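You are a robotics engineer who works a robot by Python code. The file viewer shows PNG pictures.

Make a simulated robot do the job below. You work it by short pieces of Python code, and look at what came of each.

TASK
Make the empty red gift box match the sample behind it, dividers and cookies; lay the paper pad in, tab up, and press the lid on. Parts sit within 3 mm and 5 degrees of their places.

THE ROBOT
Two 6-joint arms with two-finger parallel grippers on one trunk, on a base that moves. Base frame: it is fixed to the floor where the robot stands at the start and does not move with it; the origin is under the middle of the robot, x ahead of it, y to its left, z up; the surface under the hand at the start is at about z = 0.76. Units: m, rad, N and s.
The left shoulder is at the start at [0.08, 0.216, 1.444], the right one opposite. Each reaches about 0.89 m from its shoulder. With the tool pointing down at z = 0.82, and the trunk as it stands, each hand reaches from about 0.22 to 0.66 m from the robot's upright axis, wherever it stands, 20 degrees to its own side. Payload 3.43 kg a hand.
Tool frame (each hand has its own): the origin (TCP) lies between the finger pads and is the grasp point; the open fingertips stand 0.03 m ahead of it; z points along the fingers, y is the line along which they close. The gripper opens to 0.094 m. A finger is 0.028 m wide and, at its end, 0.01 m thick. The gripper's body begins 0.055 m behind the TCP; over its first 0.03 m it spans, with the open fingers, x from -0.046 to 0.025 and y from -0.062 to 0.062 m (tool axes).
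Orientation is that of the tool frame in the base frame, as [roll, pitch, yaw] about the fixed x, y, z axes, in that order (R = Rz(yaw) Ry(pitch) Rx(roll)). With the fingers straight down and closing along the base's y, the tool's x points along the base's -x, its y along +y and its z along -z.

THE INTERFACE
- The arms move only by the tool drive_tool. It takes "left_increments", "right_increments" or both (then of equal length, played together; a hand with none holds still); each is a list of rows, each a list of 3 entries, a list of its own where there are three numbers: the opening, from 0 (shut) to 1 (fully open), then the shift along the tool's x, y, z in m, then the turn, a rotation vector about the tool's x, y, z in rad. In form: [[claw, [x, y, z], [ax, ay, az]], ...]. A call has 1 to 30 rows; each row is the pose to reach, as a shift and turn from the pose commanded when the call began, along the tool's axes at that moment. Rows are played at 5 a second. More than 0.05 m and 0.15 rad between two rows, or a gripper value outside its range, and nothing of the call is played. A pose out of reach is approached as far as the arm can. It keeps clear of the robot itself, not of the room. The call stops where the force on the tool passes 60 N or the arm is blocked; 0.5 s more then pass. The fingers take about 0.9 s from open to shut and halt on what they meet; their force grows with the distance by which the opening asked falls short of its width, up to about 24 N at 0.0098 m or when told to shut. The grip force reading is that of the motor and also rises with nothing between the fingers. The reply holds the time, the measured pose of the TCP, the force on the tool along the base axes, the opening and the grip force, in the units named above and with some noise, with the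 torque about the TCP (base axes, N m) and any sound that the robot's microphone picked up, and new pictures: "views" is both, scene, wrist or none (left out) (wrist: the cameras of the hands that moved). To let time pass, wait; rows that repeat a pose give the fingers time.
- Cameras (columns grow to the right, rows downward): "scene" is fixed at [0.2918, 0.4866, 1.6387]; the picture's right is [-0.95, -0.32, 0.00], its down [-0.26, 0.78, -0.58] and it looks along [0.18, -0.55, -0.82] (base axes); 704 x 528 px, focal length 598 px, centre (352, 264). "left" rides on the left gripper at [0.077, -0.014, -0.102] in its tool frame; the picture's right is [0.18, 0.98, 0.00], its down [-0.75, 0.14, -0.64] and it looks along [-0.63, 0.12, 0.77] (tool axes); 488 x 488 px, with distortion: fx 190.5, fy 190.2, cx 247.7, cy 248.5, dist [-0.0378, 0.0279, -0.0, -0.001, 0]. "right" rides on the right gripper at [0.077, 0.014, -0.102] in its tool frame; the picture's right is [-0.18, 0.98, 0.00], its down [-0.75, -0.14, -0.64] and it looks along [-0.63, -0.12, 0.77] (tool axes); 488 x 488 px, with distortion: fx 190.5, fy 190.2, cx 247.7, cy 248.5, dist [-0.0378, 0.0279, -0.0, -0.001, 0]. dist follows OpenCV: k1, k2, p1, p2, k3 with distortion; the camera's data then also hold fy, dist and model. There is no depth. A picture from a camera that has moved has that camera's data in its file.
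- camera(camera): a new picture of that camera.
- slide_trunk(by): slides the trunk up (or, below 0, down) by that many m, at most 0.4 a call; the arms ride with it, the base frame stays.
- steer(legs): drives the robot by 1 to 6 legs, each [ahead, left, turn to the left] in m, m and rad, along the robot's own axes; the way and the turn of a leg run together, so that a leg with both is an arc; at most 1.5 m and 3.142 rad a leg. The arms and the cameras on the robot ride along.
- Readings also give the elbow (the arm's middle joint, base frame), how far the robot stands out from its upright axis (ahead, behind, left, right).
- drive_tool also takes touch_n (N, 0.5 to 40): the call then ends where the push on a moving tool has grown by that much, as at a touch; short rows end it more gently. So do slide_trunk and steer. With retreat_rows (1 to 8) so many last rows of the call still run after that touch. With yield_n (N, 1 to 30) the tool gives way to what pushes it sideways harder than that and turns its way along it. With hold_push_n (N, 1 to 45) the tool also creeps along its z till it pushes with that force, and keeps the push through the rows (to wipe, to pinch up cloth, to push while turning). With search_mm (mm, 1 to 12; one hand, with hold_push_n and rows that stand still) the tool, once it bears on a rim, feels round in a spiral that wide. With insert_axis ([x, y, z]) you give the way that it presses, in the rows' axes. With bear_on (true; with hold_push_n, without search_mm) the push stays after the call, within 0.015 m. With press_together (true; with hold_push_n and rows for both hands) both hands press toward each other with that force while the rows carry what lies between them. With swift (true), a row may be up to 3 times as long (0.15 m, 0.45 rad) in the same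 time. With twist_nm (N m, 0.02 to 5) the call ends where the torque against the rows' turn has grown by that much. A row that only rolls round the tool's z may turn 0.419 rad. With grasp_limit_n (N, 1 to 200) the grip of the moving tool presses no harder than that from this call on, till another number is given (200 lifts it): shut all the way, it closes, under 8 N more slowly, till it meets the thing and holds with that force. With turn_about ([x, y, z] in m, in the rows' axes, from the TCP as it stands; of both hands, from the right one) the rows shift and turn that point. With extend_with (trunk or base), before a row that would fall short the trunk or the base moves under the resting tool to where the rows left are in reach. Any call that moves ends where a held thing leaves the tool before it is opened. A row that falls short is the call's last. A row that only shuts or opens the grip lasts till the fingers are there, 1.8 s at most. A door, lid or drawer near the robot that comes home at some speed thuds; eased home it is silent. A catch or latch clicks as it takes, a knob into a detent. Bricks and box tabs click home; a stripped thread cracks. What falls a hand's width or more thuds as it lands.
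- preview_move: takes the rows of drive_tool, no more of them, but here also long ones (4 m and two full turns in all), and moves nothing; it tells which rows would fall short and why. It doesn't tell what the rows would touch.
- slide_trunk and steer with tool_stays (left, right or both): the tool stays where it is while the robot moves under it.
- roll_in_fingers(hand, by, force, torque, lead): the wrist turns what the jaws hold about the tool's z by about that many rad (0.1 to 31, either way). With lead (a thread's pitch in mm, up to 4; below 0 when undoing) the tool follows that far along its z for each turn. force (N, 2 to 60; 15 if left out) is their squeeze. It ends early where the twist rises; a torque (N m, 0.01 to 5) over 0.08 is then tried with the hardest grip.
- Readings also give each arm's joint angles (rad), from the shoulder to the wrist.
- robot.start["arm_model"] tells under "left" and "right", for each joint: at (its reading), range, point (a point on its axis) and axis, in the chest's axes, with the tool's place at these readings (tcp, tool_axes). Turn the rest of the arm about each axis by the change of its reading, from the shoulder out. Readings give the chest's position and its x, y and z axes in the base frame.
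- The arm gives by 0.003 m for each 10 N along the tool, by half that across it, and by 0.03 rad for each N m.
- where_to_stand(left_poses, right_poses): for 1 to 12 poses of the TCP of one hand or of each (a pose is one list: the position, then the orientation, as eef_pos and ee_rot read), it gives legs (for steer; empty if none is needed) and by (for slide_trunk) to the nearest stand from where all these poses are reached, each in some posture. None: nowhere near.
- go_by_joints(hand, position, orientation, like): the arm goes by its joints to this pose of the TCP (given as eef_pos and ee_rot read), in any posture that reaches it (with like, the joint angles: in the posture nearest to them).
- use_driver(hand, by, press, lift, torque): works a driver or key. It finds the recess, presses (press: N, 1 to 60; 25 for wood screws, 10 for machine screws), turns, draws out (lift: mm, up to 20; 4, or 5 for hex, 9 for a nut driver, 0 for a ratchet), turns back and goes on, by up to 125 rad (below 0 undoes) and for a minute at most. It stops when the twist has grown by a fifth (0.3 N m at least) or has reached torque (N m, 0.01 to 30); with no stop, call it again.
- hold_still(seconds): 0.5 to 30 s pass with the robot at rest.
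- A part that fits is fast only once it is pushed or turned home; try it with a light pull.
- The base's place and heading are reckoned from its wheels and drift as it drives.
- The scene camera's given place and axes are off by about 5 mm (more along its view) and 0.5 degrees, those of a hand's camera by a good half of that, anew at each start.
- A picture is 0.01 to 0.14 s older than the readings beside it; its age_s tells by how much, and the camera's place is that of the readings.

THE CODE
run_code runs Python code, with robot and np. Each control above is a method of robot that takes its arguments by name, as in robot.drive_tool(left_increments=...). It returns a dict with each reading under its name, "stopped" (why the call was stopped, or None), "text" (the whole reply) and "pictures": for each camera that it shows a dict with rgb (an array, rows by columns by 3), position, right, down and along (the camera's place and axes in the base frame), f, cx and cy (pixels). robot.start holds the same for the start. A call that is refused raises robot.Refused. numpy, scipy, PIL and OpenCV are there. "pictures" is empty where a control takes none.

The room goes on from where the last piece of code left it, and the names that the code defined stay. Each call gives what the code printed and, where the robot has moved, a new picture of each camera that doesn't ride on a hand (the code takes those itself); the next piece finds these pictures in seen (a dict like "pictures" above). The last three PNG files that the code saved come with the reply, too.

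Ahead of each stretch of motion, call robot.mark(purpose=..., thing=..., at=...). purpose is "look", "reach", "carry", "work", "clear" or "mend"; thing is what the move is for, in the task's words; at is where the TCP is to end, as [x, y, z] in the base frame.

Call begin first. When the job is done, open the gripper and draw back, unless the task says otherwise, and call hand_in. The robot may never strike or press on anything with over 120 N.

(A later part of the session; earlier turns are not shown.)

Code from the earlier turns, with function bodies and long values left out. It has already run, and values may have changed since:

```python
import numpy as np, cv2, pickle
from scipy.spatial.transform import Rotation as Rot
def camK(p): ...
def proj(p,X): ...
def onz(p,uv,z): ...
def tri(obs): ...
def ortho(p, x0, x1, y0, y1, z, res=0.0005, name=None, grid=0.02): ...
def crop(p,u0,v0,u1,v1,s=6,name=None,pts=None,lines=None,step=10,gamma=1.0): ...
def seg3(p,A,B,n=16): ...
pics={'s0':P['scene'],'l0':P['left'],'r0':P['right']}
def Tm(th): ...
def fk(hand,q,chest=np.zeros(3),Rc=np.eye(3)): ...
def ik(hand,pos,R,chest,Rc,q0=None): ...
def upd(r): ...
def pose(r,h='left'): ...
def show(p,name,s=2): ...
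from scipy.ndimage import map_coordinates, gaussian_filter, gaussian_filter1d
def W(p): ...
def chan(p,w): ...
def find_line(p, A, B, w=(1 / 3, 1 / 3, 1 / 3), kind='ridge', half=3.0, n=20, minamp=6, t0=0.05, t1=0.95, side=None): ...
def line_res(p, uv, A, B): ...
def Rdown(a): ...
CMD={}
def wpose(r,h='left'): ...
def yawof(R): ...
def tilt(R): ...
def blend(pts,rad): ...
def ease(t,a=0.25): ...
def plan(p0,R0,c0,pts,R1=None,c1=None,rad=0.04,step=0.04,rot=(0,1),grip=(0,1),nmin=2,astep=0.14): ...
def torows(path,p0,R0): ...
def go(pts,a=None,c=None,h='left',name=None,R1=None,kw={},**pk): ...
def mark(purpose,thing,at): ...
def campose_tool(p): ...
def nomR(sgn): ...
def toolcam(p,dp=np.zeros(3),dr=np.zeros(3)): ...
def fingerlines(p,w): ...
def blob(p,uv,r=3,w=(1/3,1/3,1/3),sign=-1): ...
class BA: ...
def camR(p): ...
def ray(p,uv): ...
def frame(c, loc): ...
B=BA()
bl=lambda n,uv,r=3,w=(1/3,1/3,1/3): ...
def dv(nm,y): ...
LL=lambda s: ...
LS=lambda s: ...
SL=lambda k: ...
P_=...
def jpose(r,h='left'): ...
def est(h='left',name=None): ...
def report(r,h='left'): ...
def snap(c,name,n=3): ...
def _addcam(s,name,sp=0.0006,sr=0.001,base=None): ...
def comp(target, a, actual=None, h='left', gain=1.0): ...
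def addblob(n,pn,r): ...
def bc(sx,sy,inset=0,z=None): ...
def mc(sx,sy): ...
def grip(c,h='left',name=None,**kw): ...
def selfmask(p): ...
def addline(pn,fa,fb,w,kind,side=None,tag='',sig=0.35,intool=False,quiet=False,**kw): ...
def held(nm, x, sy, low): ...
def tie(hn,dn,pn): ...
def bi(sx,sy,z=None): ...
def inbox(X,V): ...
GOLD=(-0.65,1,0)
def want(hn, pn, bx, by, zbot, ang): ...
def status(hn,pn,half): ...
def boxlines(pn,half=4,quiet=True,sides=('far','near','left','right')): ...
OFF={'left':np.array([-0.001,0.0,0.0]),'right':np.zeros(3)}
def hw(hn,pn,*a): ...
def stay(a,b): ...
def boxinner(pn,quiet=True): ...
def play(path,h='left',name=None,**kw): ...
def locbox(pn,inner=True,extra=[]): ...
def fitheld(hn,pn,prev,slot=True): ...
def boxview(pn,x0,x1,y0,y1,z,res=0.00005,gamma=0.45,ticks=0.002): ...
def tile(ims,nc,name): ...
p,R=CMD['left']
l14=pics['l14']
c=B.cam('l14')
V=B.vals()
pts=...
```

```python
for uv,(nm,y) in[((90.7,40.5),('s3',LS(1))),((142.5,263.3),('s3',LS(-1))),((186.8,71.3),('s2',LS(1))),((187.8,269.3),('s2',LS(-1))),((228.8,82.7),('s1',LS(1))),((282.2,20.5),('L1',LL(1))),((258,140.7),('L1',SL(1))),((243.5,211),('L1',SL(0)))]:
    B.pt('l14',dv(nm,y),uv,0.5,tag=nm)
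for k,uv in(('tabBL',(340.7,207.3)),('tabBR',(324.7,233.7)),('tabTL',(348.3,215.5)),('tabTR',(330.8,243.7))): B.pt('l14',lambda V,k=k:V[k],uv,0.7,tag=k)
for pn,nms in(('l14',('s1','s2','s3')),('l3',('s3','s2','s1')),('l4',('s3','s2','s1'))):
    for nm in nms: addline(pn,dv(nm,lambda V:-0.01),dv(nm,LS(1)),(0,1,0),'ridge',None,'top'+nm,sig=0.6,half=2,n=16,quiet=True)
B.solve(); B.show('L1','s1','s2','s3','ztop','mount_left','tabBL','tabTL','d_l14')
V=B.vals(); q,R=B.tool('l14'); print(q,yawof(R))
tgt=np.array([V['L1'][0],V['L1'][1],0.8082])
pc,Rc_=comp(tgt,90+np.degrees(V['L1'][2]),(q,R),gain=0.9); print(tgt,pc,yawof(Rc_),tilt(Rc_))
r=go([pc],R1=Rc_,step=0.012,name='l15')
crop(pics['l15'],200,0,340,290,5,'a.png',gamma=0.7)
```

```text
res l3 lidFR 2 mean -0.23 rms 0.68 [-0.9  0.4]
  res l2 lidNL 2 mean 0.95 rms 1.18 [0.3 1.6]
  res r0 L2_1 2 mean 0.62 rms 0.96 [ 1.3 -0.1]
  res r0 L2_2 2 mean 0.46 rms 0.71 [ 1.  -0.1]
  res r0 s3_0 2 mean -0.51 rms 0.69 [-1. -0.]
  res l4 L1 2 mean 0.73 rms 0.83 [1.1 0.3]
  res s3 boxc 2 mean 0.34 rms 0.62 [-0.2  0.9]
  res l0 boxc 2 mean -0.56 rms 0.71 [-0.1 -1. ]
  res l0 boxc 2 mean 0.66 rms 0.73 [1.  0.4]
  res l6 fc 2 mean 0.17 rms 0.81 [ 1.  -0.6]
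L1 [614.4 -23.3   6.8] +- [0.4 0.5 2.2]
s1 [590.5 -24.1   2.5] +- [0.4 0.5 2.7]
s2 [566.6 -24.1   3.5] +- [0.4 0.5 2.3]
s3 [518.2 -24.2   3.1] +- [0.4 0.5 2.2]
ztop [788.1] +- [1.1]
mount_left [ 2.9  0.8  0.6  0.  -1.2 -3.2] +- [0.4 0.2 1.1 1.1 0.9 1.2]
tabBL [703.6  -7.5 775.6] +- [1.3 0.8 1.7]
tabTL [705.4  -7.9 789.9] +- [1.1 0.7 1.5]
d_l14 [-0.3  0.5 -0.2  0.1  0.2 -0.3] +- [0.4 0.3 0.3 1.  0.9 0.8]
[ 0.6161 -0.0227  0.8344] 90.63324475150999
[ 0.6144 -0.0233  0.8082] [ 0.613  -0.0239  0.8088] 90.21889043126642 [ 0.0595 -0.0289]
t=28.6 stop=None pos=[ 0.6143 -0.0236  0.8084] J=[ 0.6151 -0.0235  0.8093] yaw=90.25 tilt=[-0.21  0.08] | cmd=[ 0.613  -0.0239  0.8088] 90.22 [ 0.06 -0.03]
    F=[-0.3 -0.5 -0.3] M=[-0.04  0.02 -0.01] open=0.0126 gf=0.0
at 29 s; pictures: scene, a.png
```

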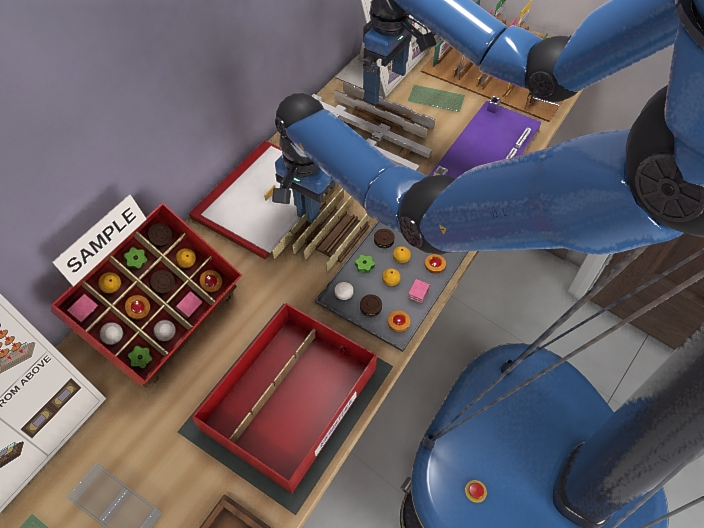

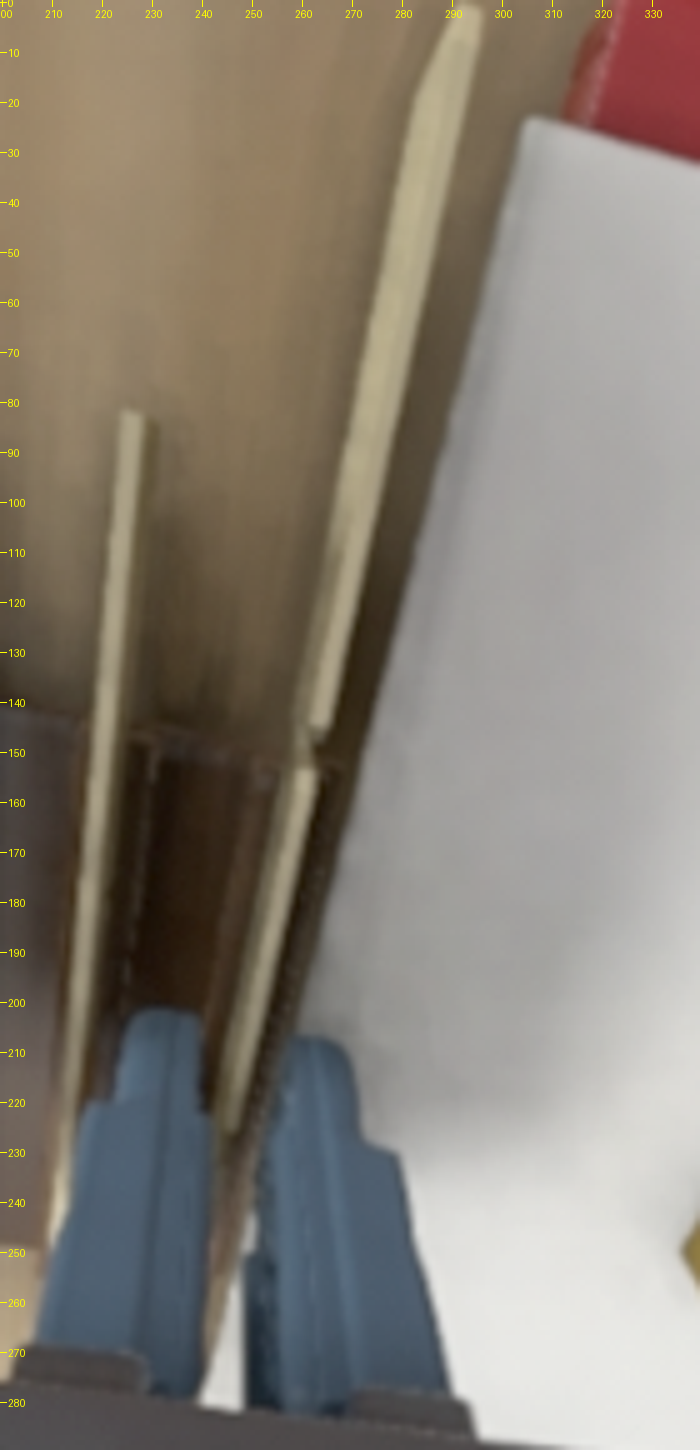

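```python
B.addcam('l15')
for uv,(nm,y) in[((225.8,81.3),('s1',LS(1))),((262.2,149.5),('L1',SL(1))),((293.5,0.5),('L1',LL(1)))]: B.pt('l15',dv(nm,y),uv,0.5,tag=nm)
addblob('l15','greenA',10)
B.solve(['d_l15']); print(B.tool('l15')[0])
r=grip(0.0)
p=CMD['left'][0]; V=B.vals(); q=B.tool('l15')[0]
B.add('h16',[V['L1'][1]-q[1],q[2]-V['ztop'][0],0,0,0],[0.002,0.002,0.003,0.0002,0.001]); B.show('h16')
tp,tR=want('h16',None,-0.028,0.0004,0.816,90); print(tp)
mark('carry','second long divider',[tp[0],tp[1],0.808])
tp=tp-np.array([0,0.0006,0])
r=go([[p[0],p[1],0.882],[tp[0],tp[1],0.882],tp],R1=tR,rad=0.035,name='l16')
locbox('l16')
crop(pics['l16'],200,0,340,230,6,'a.png',gamma=0.6)
```

```text
res l15 L1 2 mean 0.01 rms 0.72 [-0.7  0.7]
[ 0.6147 -0.0228  0.8081]
t=29.3 stop=None pos=[ 0.6142 -0.0234  0.8084] J=[ 0.6151 -0.0235  0.8091] yaw=90.22 tilt=[ 0.13 -0.34] | cmd=[ 0.613  -0.0239  0.8088] 90.22 [ 0.06 -0.03]
    F=[ 0.2 -0.4  0.8] M=[-0.    0.02 -0.02] open=0.0014 gf=23.9
h16 [-0.5 20.   0.   0.   0. ] +- [0.]
[0.4056 0.2864 0.8627]
t=32.9 stop=None pos=[0.405  0.2871 0.8623] J=[0.4052 0.2865 0.8635] yaw=90.14 tilt=[ 0.01 -0.  ] | cmd=[0.4056 0.2858 0.8627] 90.09 [ 0. -0.]
    F=[ 0.8 -0.4  0.8] M=[-0.02 -0.   -0.01] open=0.0014 gf=24.1
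l16 tool [0.4051 0.2876 0.8629] d [-0.1 -0.2  0.1 -0.1 -0.   0.4]
at 33 s; pictures: scene, a.png
```

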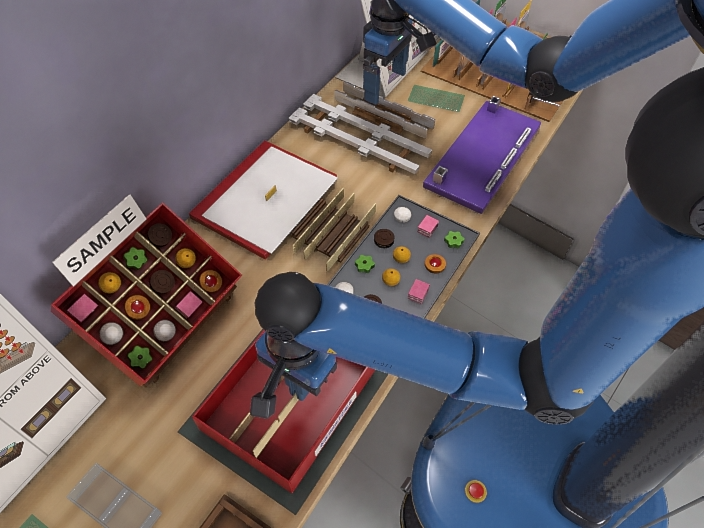

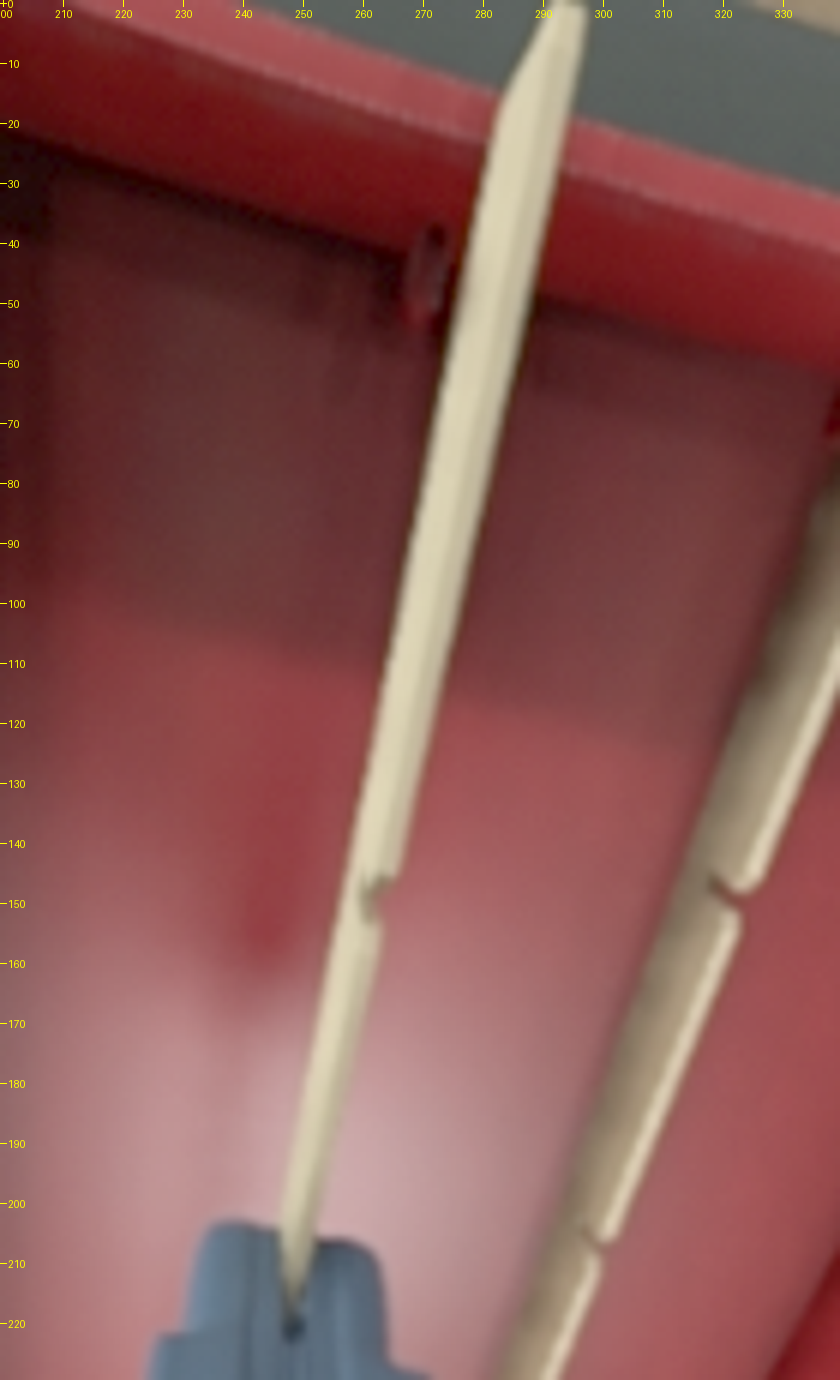

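```python
l16=pics['l16']
addline('l16',held('h16',0.018,1,0),held('h16',0.10,1,0),GOLD,'up',(0,-1,0),'top',intool=True,half=2,n=24)
addline('l16',held('h16',0.022,-1,1),held('h16',0.10,-1,1),GOLD,'up',(0,1,0),'bot',intool=True,half=2,n=24)
B.pt('l16',held('h16',SL(1),0,0),(262.4,149.6),0.4,True,'slot'); B.pt('l16',held('h16',LL(1),-1,1),(282.5,17.3),1.0,True,'corner')
B.pt('l16',held('h16',LL(1),0,0),(294.3,0),1.0,True,'topc')
tie('h16','L1','l15')
B.add('D1',[0.028,0.0008,0.0,0.788])
def dbox(nm,along,s,sy=0,low=0):
    # placed divider in box axes: along 'y' (long) or 'x' (short); s along its length, sy side, low 0 top/1 bottom
    def f(V):
        d=V[nm]; ss=s(V) if callable(s) else s; t=sy*V['dth'][0]/2
        loc=[d[0]+t-d[2]*ss,d[1]+ss] if along=='y' else [d[0]+ss,d[1]+t+d[2]*ss]
        return frame(V['box'],loc+[d[3]-low*V['dth'][1]])
    return f
addline('l16',dbox('D1','y',-0.04,1),dbox('D1','y',0.105,1),GOLD,'up',(-1,0,0),'D1top',half=2.5,n=30)
B.pt('l16',dbox('D1','y',SL(1)),(323.7,149.7),0.5,tag='D1 slotL'); B.pt('l16',dbox('D1','y',SL(0)),(299.7,207.7),0.5,tag='D1 slotM')
B.solve(); B.show('D1','h16','box','bdim','wall','len'); status('h16','l16',0.11)
crop(l16,280,20,420,290,5,'a.png',gamma=0.7,pts=[proj(B.cam('l16'),dbox('D1','y',s)(B.vals())) for s in(LL(1),SL(1),SL(0),SL(-1))])
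```

```text
l16 top 19 0.27 0.32
l16 bot 24 0.12 0.10
l16 D1top 28 0.40 0.08
  res l3 lidFR 2 mean -0.24 rms 0.69 [-0.9  0.4]
  res l2 lidNL 2 mean 0.95 rms 1.17 [0.3 1.6]
  res r0 L2_1 2 mean 0.65 rms 0.99 [ 1.4 -0.1]
  res r0 L2_2 2 mean 0.50 rms 0.76 [ 1.1 -0.1]
  res r0 s3_0 2 mean -0.50 rms 0.66 [-0.9 -0.1]
  res l4 L1 2 mean 0.95 rms 1.06 [1.4 0.5]
  res l4 L1 2 mean -0.09 rms 0.62 [ 0.5 -0.7]
  res s3 boxc 2 mean 0.34 rms 0.62 [-0.2  0.9]
  res l0 boxc 2 mean -0.57 rms 0.73 [-0.1 -1. ]
  res l0 boxc 2 mean 0.68 rms 0.74 [1.  0.4]
  res l6 fc 2 mean 0.17 rms 0.82 [ 1.  -0.6]
  res s4 c2 2 mean 0.37 rms 0.60 [ 0.8 -0.1]
  res l16 corner 2 mean 1.14 rms 1.89 [-0.4  2.6]
D1 [ 28.4   0.9   0.8 788. ] +- [0.9 0.7 4.2 2.4]
h16 [-0.4 20.2 -0.3  0.1  0.2] +- [0.4 1.  2.8 0.1 0.9]
box [433.6 285.5   1.6] +- [0.2 0.4 1.1]
bdim [ 86.3 114.2 810.4] +- [0.2 0.2 1. ]
wall [2.7] +- [0.]
len [219.5 165.8  55.9] +- [0.6 0.5 0.2]
  bottom end 1 [-28.5 111.7 816.5]
  bottom end -1 [ -28.3 -108.3  816.5]
at 33 s; pictures: a.png
```

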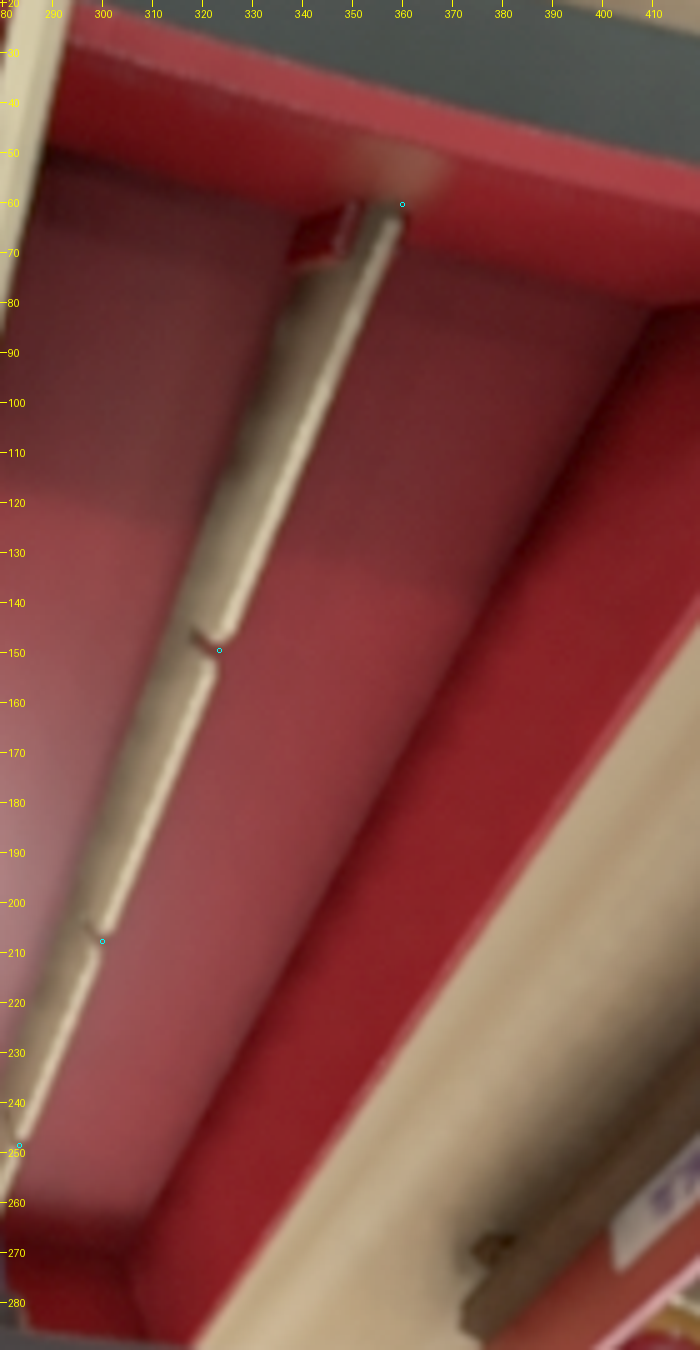

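```python
p,R=CMD['left']
r=go([[p[0]+0.0004,p[1]-0.0009,p[2]-0.003]],step=0.002,name='l17')
locbox('l17'); status('h16','l17',0.11)
crop(pics['l17'],255,0,315,50,12,'a.png',gamma=0.6)
```

```text
t=33.8 stop=None pos=[0.4048 0.286  0.8597] J=[0.4062 0.2859 0.8606] yaw=90.19 tilt=[ 0.01 -0.  ] | cmd=[0.406  0.2849 0.8597] 90.09 [ 0. -0.]
    F=[-0.4 -0.3 -0.3] M=[-0.02 -0.    0.  ] open=0.0014 gf=24.3
l17 tool [0.406  0.2867 0.8601] d [ 0.5  0.2 -0.1 -0.1  0.  -0.1]
  bottom end 1 [-27.6 110.9 813.8]
  bottom end -1 [ -27.3 -109.1  813.7]
at 34 s; pictures: scene, a.png
```

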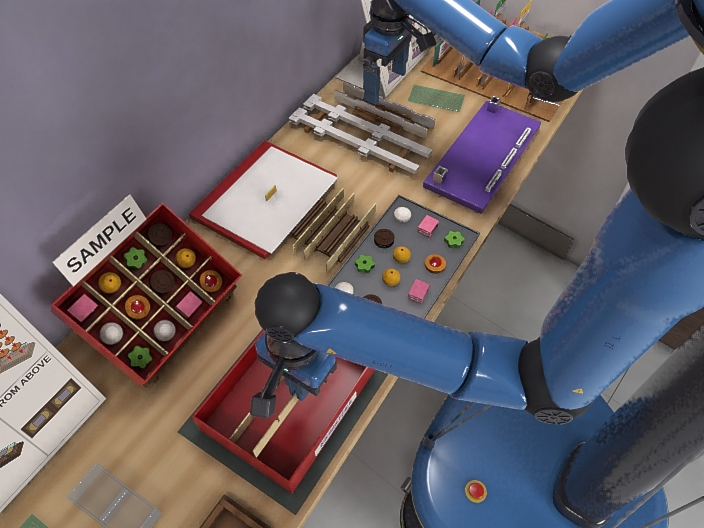

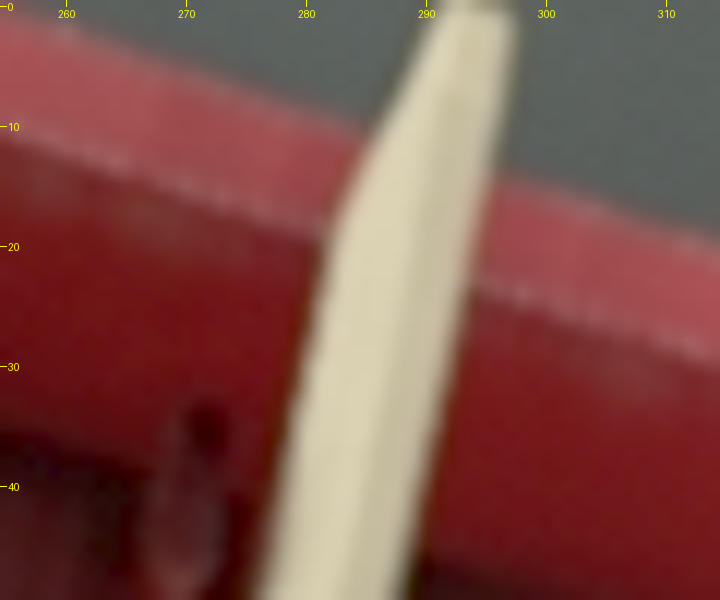

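```python
p,R=CMD['left']
r=go([[p[0]-0.0003,p[1]-0.0004,p[2]-0.001],[p[0]-0.0003,p[1]-0.0004,0.831]],rad=0.001,step=0.005,name='l18',kw=dict(touch_n=2.5))
locbox('l18'); status('h16','l18',0.11)
tile([boxview('l18',-0.039,-0.017,0.098,0.116,0.782),boxview('l10',0.017,0.039,0.098,0.116,0.782)],2,'a.png')
```

```text
t=35.7 stop=None pos=[0.4059 0.2854 0.8304] J=[0.4058 0.285  0.8309] yaw=90.25 tilt=[-0.1  -0.04] | cmd=[0.4057 0.2845 0.831 ] 90.09 [ 0. -0.]
    F=[-0.5 -0.  -0.1] M=[0.01 0.02 0.02] open=0.0014 gf=24.4
l18 tool [0.406  0.2859 0.8307] d [-0.4  0.4  0.2  0.   0.1 -0.4]
  bottom end 1 [-27.9 110.  784.3]
  bottom end -1 [ -27.4 -110.   784.4]
at 36 s; pictures: scene, a.png
```

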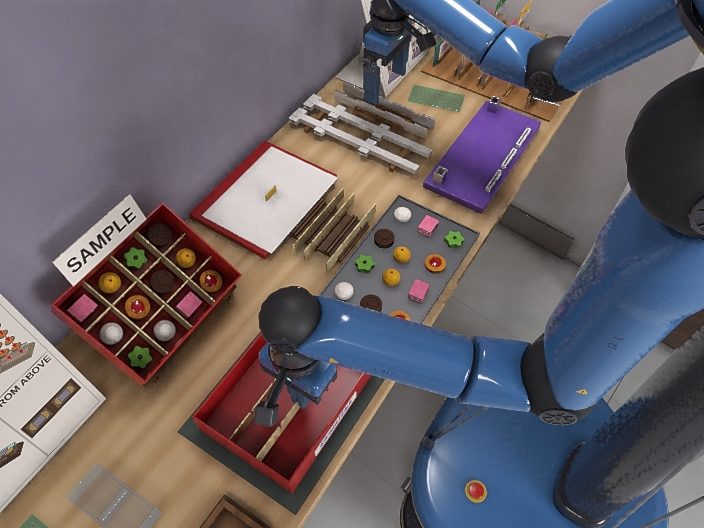

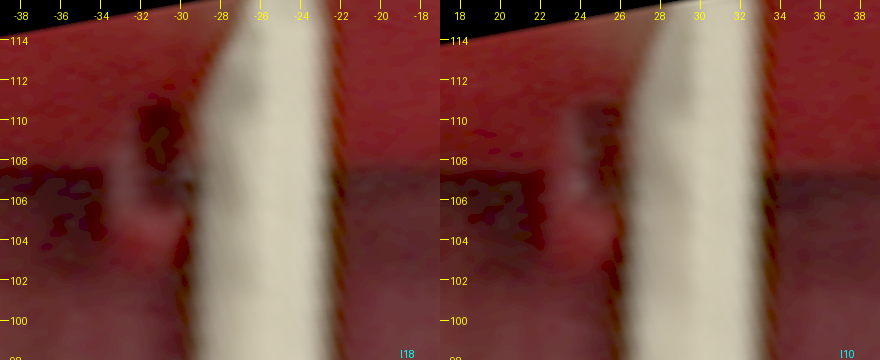

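```python
p,R=CMD['left']
mark('work','second long divider',[p[0],p[1],0.808])
R2=Rot.from_rotvec([0,0,np.radians(-0.1)]).as_matrix()@R
r=go([[p[0]-0.0002,p[1]+0.0005,p[2]-0.001],[p[0]-0.0002,p[1]+0.0005,0.8025]],R1=R2,rot=(0,0.1),rad=0.001,step=0.0035,name='l19',kw=dict(touch_n=18))
locbox('l19'); status('h16','l19',0.11)
show(pics['l19'],'a.png',3)
```

```text
t=38.0 stop=stopped in row 9 (left hand): the force on the tool changed by as much as was asked; the commanded pose now lies on the row's line, as far along as the tool got pos=[0.4067 0.2861 0.8186] J=[0.4069 0.2856 0.8188] yaw=90.28 tilt=[-0.06 -0.15] | cmd=[0.4055 0.285  0.8151] 89.99 [ 0. -0.]
    F=[0.6 1.3 0.9] M=[-0.14 -0.    0.04] open=0.0016 gf=23.8
    ["stopped in row 9 (left hand): the force on the tool changed by as much as was asked; the commanded pose now lies on the row's line, as far along as the tool got"]
l19 tool [0.4066 0.2863 0.8183] d [-0.3 -0.   0.2 -0.2 -0.1  0.2]
  bottom end 1 [-27.4 110.3 771.6]
  bottom end -1 [ -26.6 -109.7  772.2]
at 38 s; pictures: scene, a.png
```

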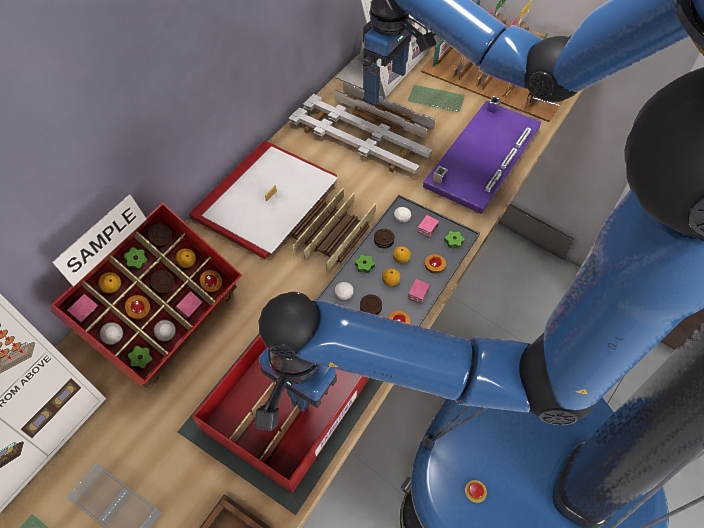

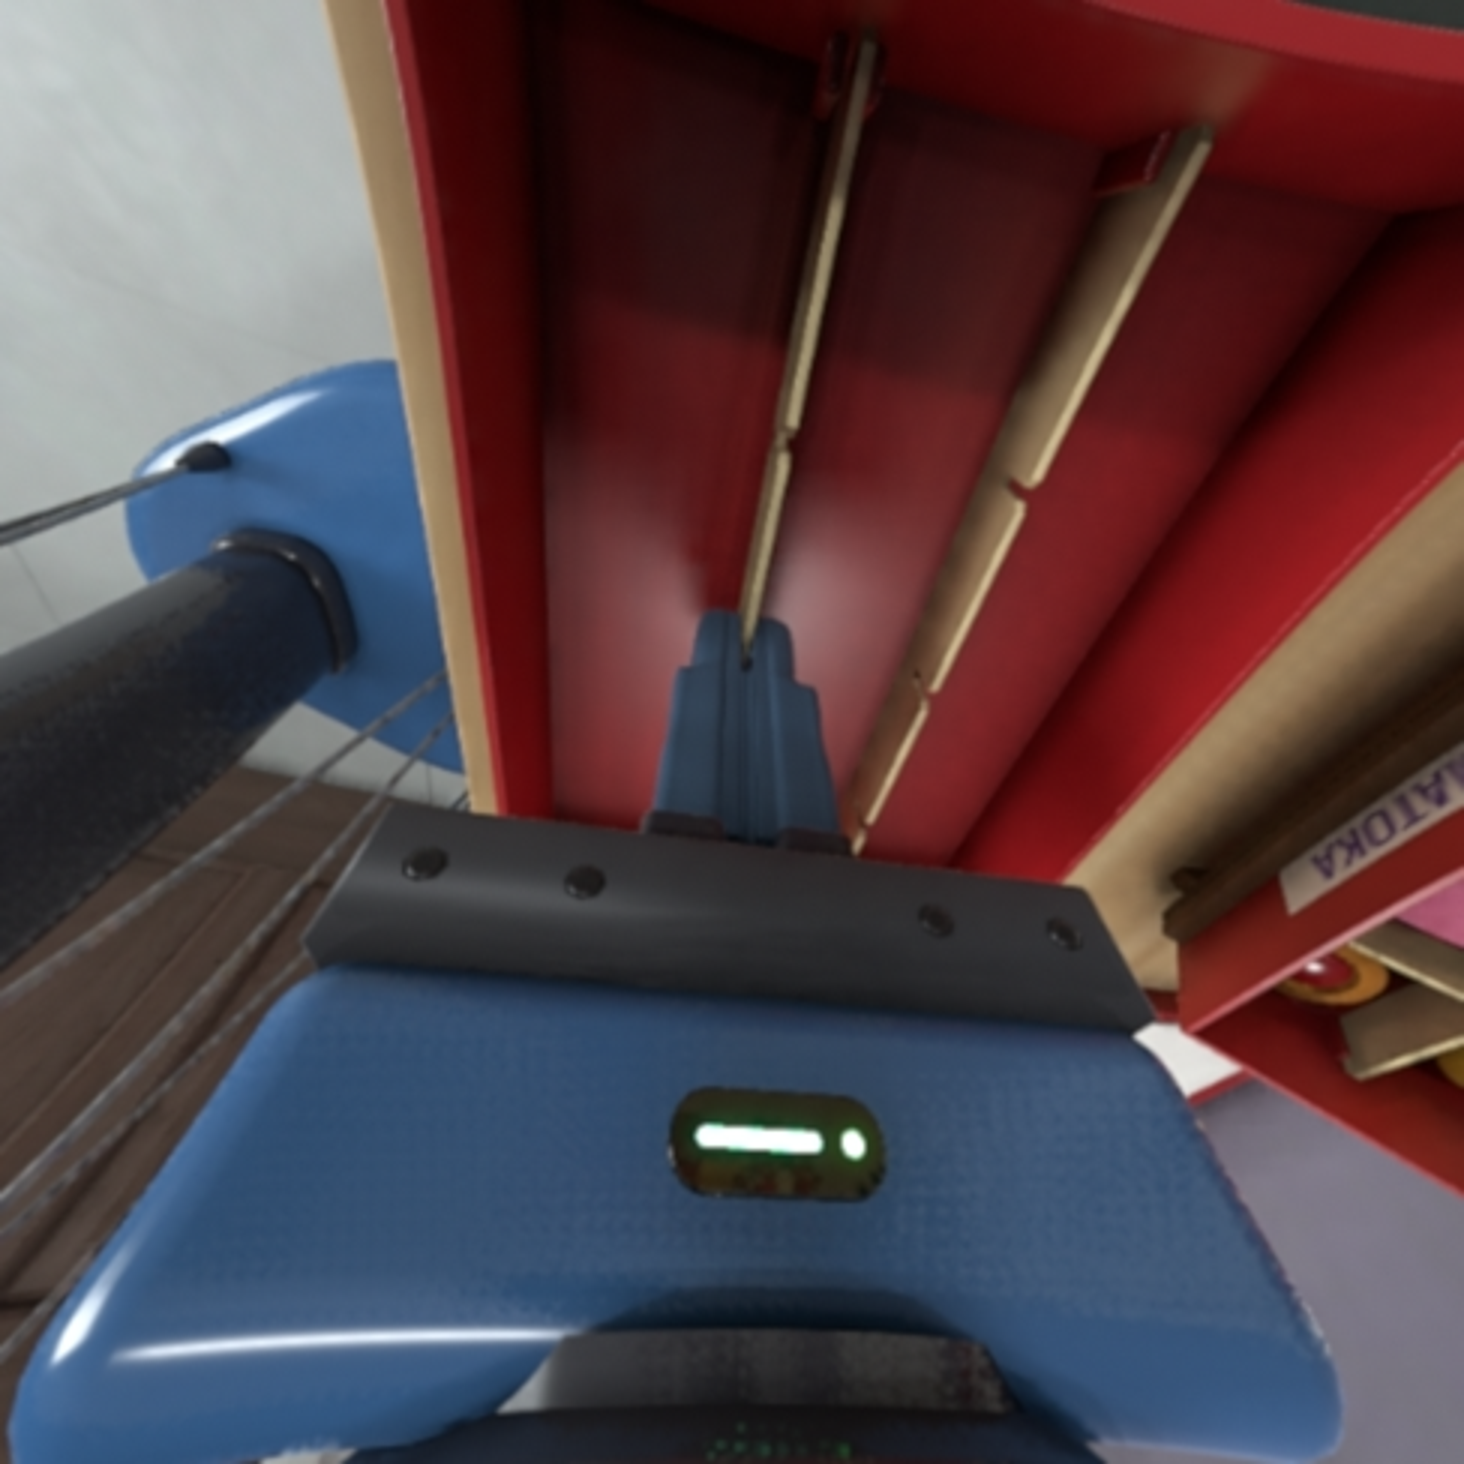

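```python
l19=pics['l19']
s6=snap('scene','s6',6); B.addcam('s6'); crop(s6,200,330,390,480,7,'b.png',gamma=0.8)
B.add('h19',B.vals()['h16']+[0,0,0.09,0,0],[0.002,0.002,0.05,0.0003,0.004])
addline('l19',held('h19',0.018,1,0),held('h19',0.09,1,0),GOLD,'up',(0,-1,0),'top',intool=True,half=2.5,n=24)
addline('s6',hw('h19','l19',0.02,1,0),hw('h19','l19',0.05,1,0),GOLD,'up',(-1,0,0),'top',half=2.5,n=10)
B.solve(['h19']); B.show('h19'); status('h19','l19',0.11)
ct=B.cam('l19',None,True); V=B.vals()
L=[seg3(ct,held('h19',0.012,s,lo)(V),held('h19',0.11,s,lo)(V)) for s,lo in((1,0),(-1,1))]
crop(l19,230,0,420,280,5,'a.png',gamma=0.6,lines=L,pts=[proj(ct,held('h19',SL(1),0,0)(V))]+[proj(B.cam('l19'),dbox('D1','y',s)(V)) for s in(LL(1),SL(1),SL(0),SL(-1))])
```

```text
l19 top 23 0.19 0.13
s6 top 10 0.42 0.04
h19 [-0.3 18.9 72.   0.  -0.8] +- [ 2.   1.3 33.3  0.2  3.2]
  bottom end 1 [-27.5 108.5 765. ]
  bottom end -1 [ -26.6 -111.5  781.5]
at 38 s; pictures: b.png, a.png
```

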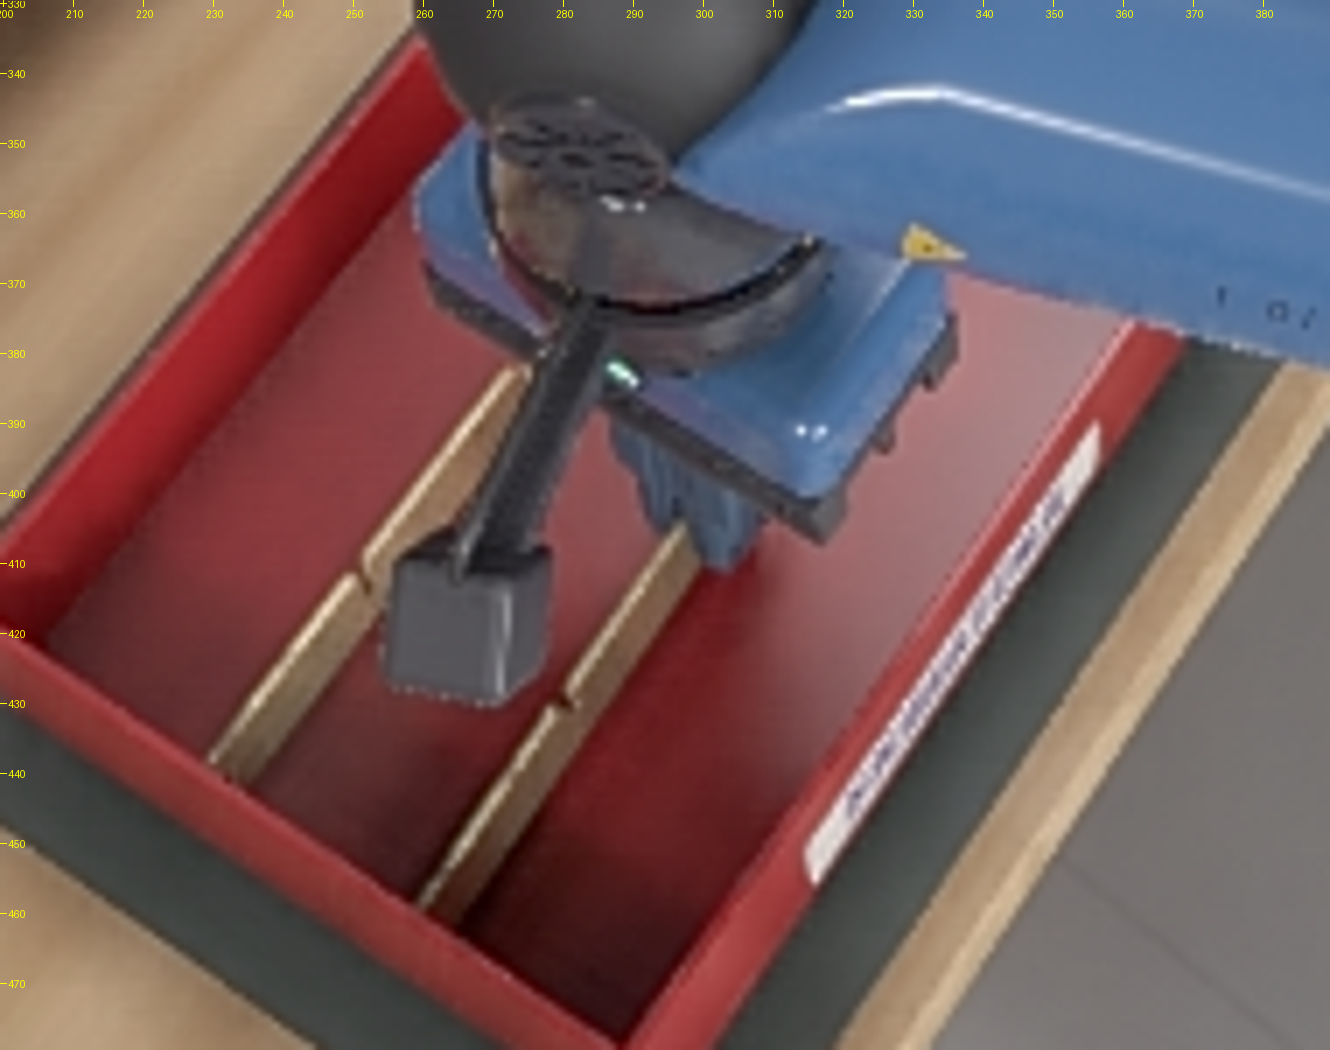

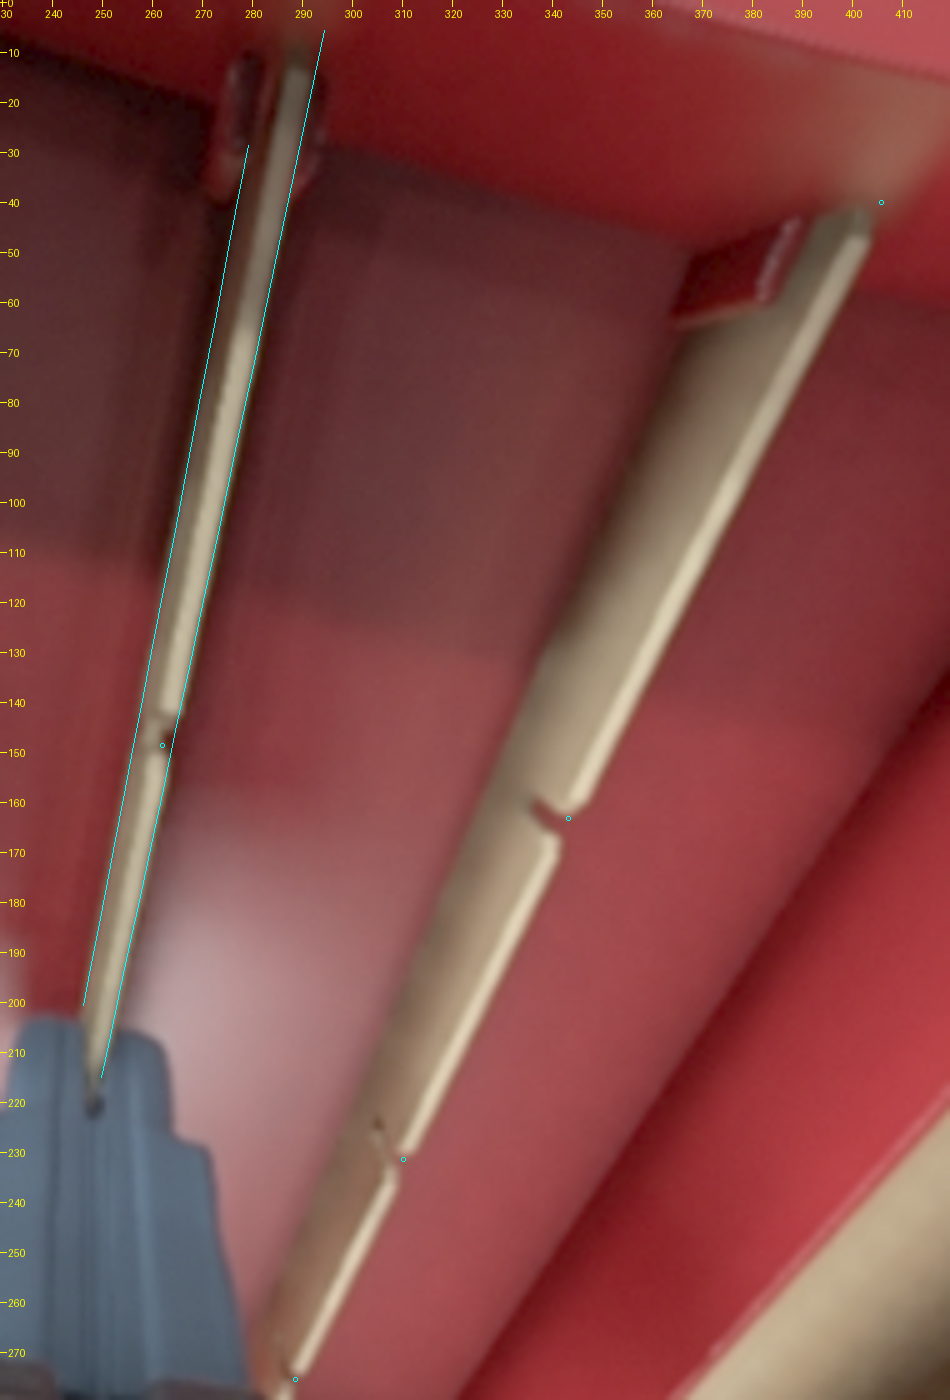

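```python
q,R=B.tool('l19'); CMD['left']=(q,R)
R2=Rot.from_rotvec([0,0,np.radians(-0.35)]).as_matrix()@R
mark('mend','second long divider',[0.4057,0.2863,0.808])
r=play([(q+[-0.0005,0,0.0006],R,0),(q+[-0.0010,0,0.0008],R2,0)],name='l20')
locbox('l20'); status('h19','l20',0.11)
```

```text
t=38.6 stop=None pos=[0.4069 0.2852 0.8182] J=[0.4051 0.285  0.8187] yaw=89.93 tilt=[-0.04 -0.21] | cmd=[0.4056 0.2863 0.8191] 89.94 [-0.06 -0.16]
    F=[1.2 1.2 0.6] M=[ 0.03 -0.    0.07] open=0.0016 gf=24.2
l20 tool [0.4056 0.2855 0.8185] d [-0.8 -0.   0.5 -0.  -0.2  0.7]
  bottom end 1 [-27.9 107.6 765.1]
  bottom end -1 [ -28.1 -112.3  781.8]
at 39 s; pictures: scene
```

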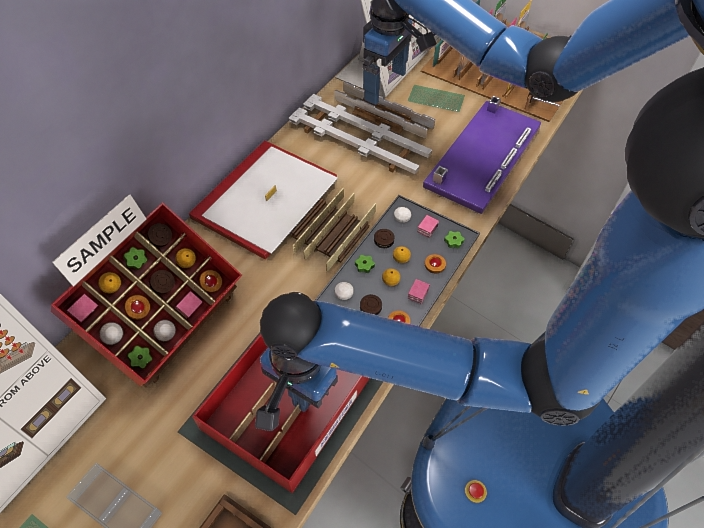

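```python
p,R=CMD['left']
mark('work','second long divider',[p[0],p[1],0.808])
r=go([[p[0],p[1],0.802]],step=0.003,name='l21',kw=dict(touch_n=18))
locbox('l21'); status('h16','l21',0.11)
show(pics['l21'],'a.png',3)
```

```text
t=40.4 stop=None pos=[0.4054 0.2847 0.8079] J=[0.4047 0.2846 0.8083] yaw=89.75 tilt=[0.49 0.43] | cmd=[0.4056 0.2863 0.802 ] 89.94 [-0.06 -0.16]
    F=[ 0.4 -2.2 17. ] M=[ 0.28 -0.    0.01] open=0.0016 gf=24.1
l21 tool [0.4049 0.2849 0.8079] d [-0.2 -0.  -0.1 -0.  -0.1  0.6]
  bottom end 1 [-27.6 109.4 762.3]
  bottom end -1 [ -28.8 -110.6  760.6]
at 40 s; pictures: scene, a.png
```

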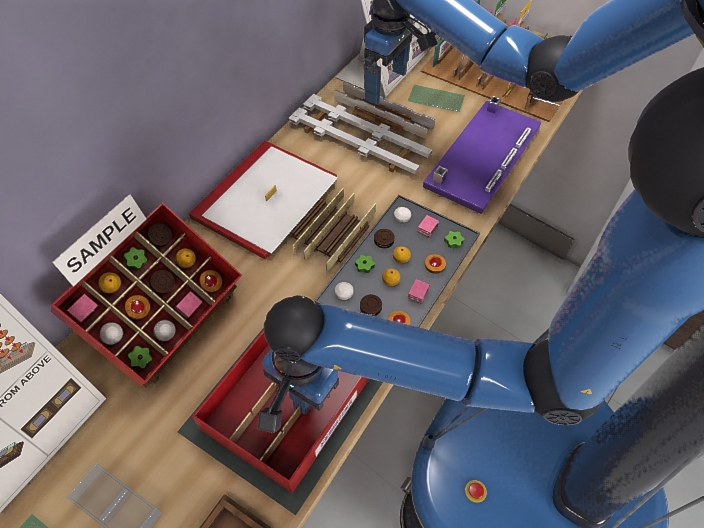

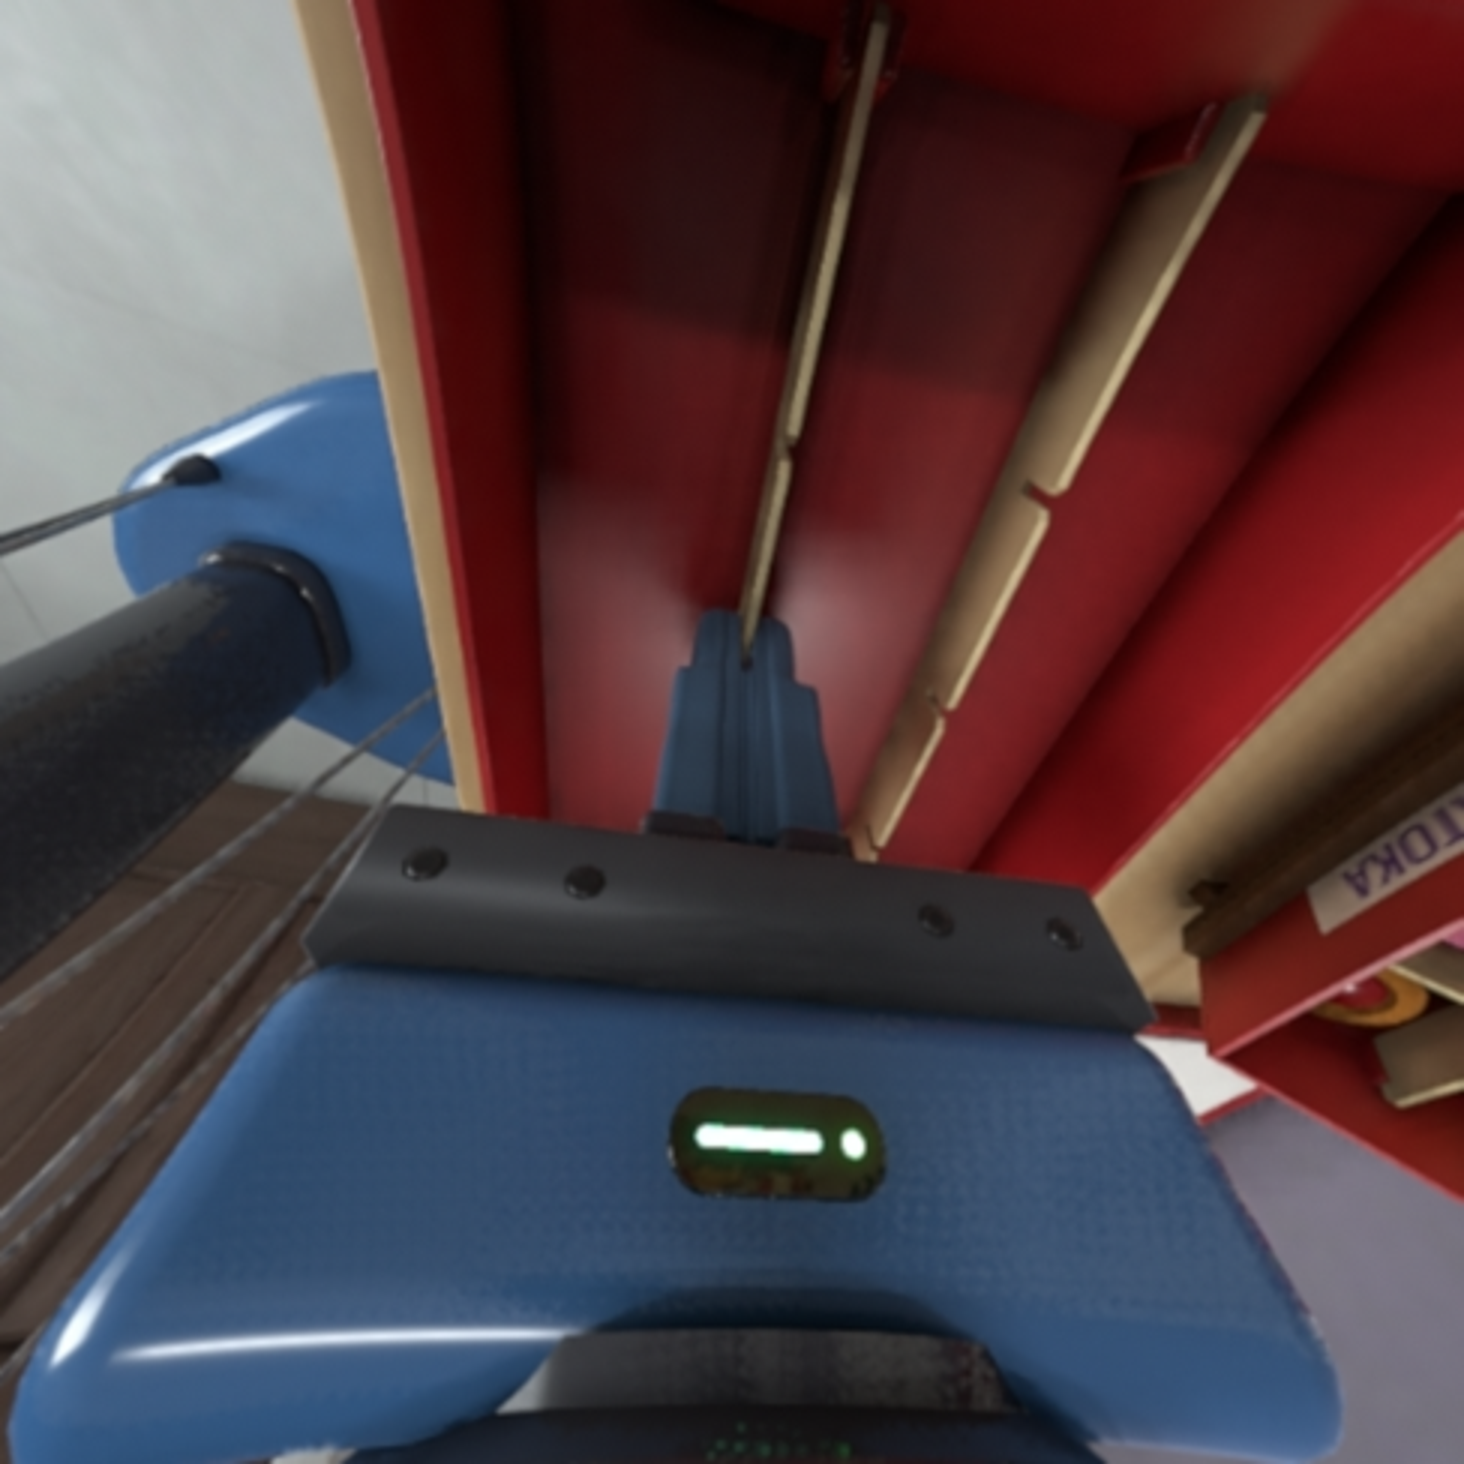

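```python
l21=pics['l21']; V=B.vals(); c=B.cam('l21')
def slotpos(pn,fn,s0,half=0.008,w=GOLD):
    # middle of the gap along a divider's top edge; fn(s) gives the 3D point
    c=B.cam(pn); s=np.arange(s0-half,s0+half,0.0001); uv=proj(c,np.array([fn(t) for t in s]))
    v=map_coordinates(chan(pics[pn],w),[uv[:,1],uv[:,0]],order=3)
    hi=np.interp(s,[s[10],s[-10]],[v[:20].mean(),v[-20:].mean()]); d=np.clip(hi-v-0.4*(hi-v).max(),0,None)
    return (d*s).sum()/d.sum()
for pn in('l16','l17','l18','l19','l21'):
    V=B.vals()
    print(pn,'D1',[round(1000*(slotpos(pn,lambda t:frame(V['box'],[0.028,t,0.788]),s0)-s0),2) for s0 in(0.0559,0)])
print('D2',1000*(slotpos('l21',lambda t:frame(V['box'],[-0.028,t,0.788]),0.0559)-0.0559))
tile([boxview('l21',-0.04,0.04,0.045,0.115,0.788,res=0.0001,gamma=0.7,ticks=0.005)],1,'a.png')
```

```text
l16 D1 [np.float64(0.72), np.float64(0.98)]
l17 D1 [np.float64(0.6), np.float64(1.01)]
l18 D1 [np.float64(0.67), np.float64(1.18)]
l19 D1 [np.float64(0.06), np.float64(0.38)]
l21 D1 [np.float64(-0.22), np.float64(0.35)]
D2 -0.49615865119674585
at 40 s; pictures: a.png
```

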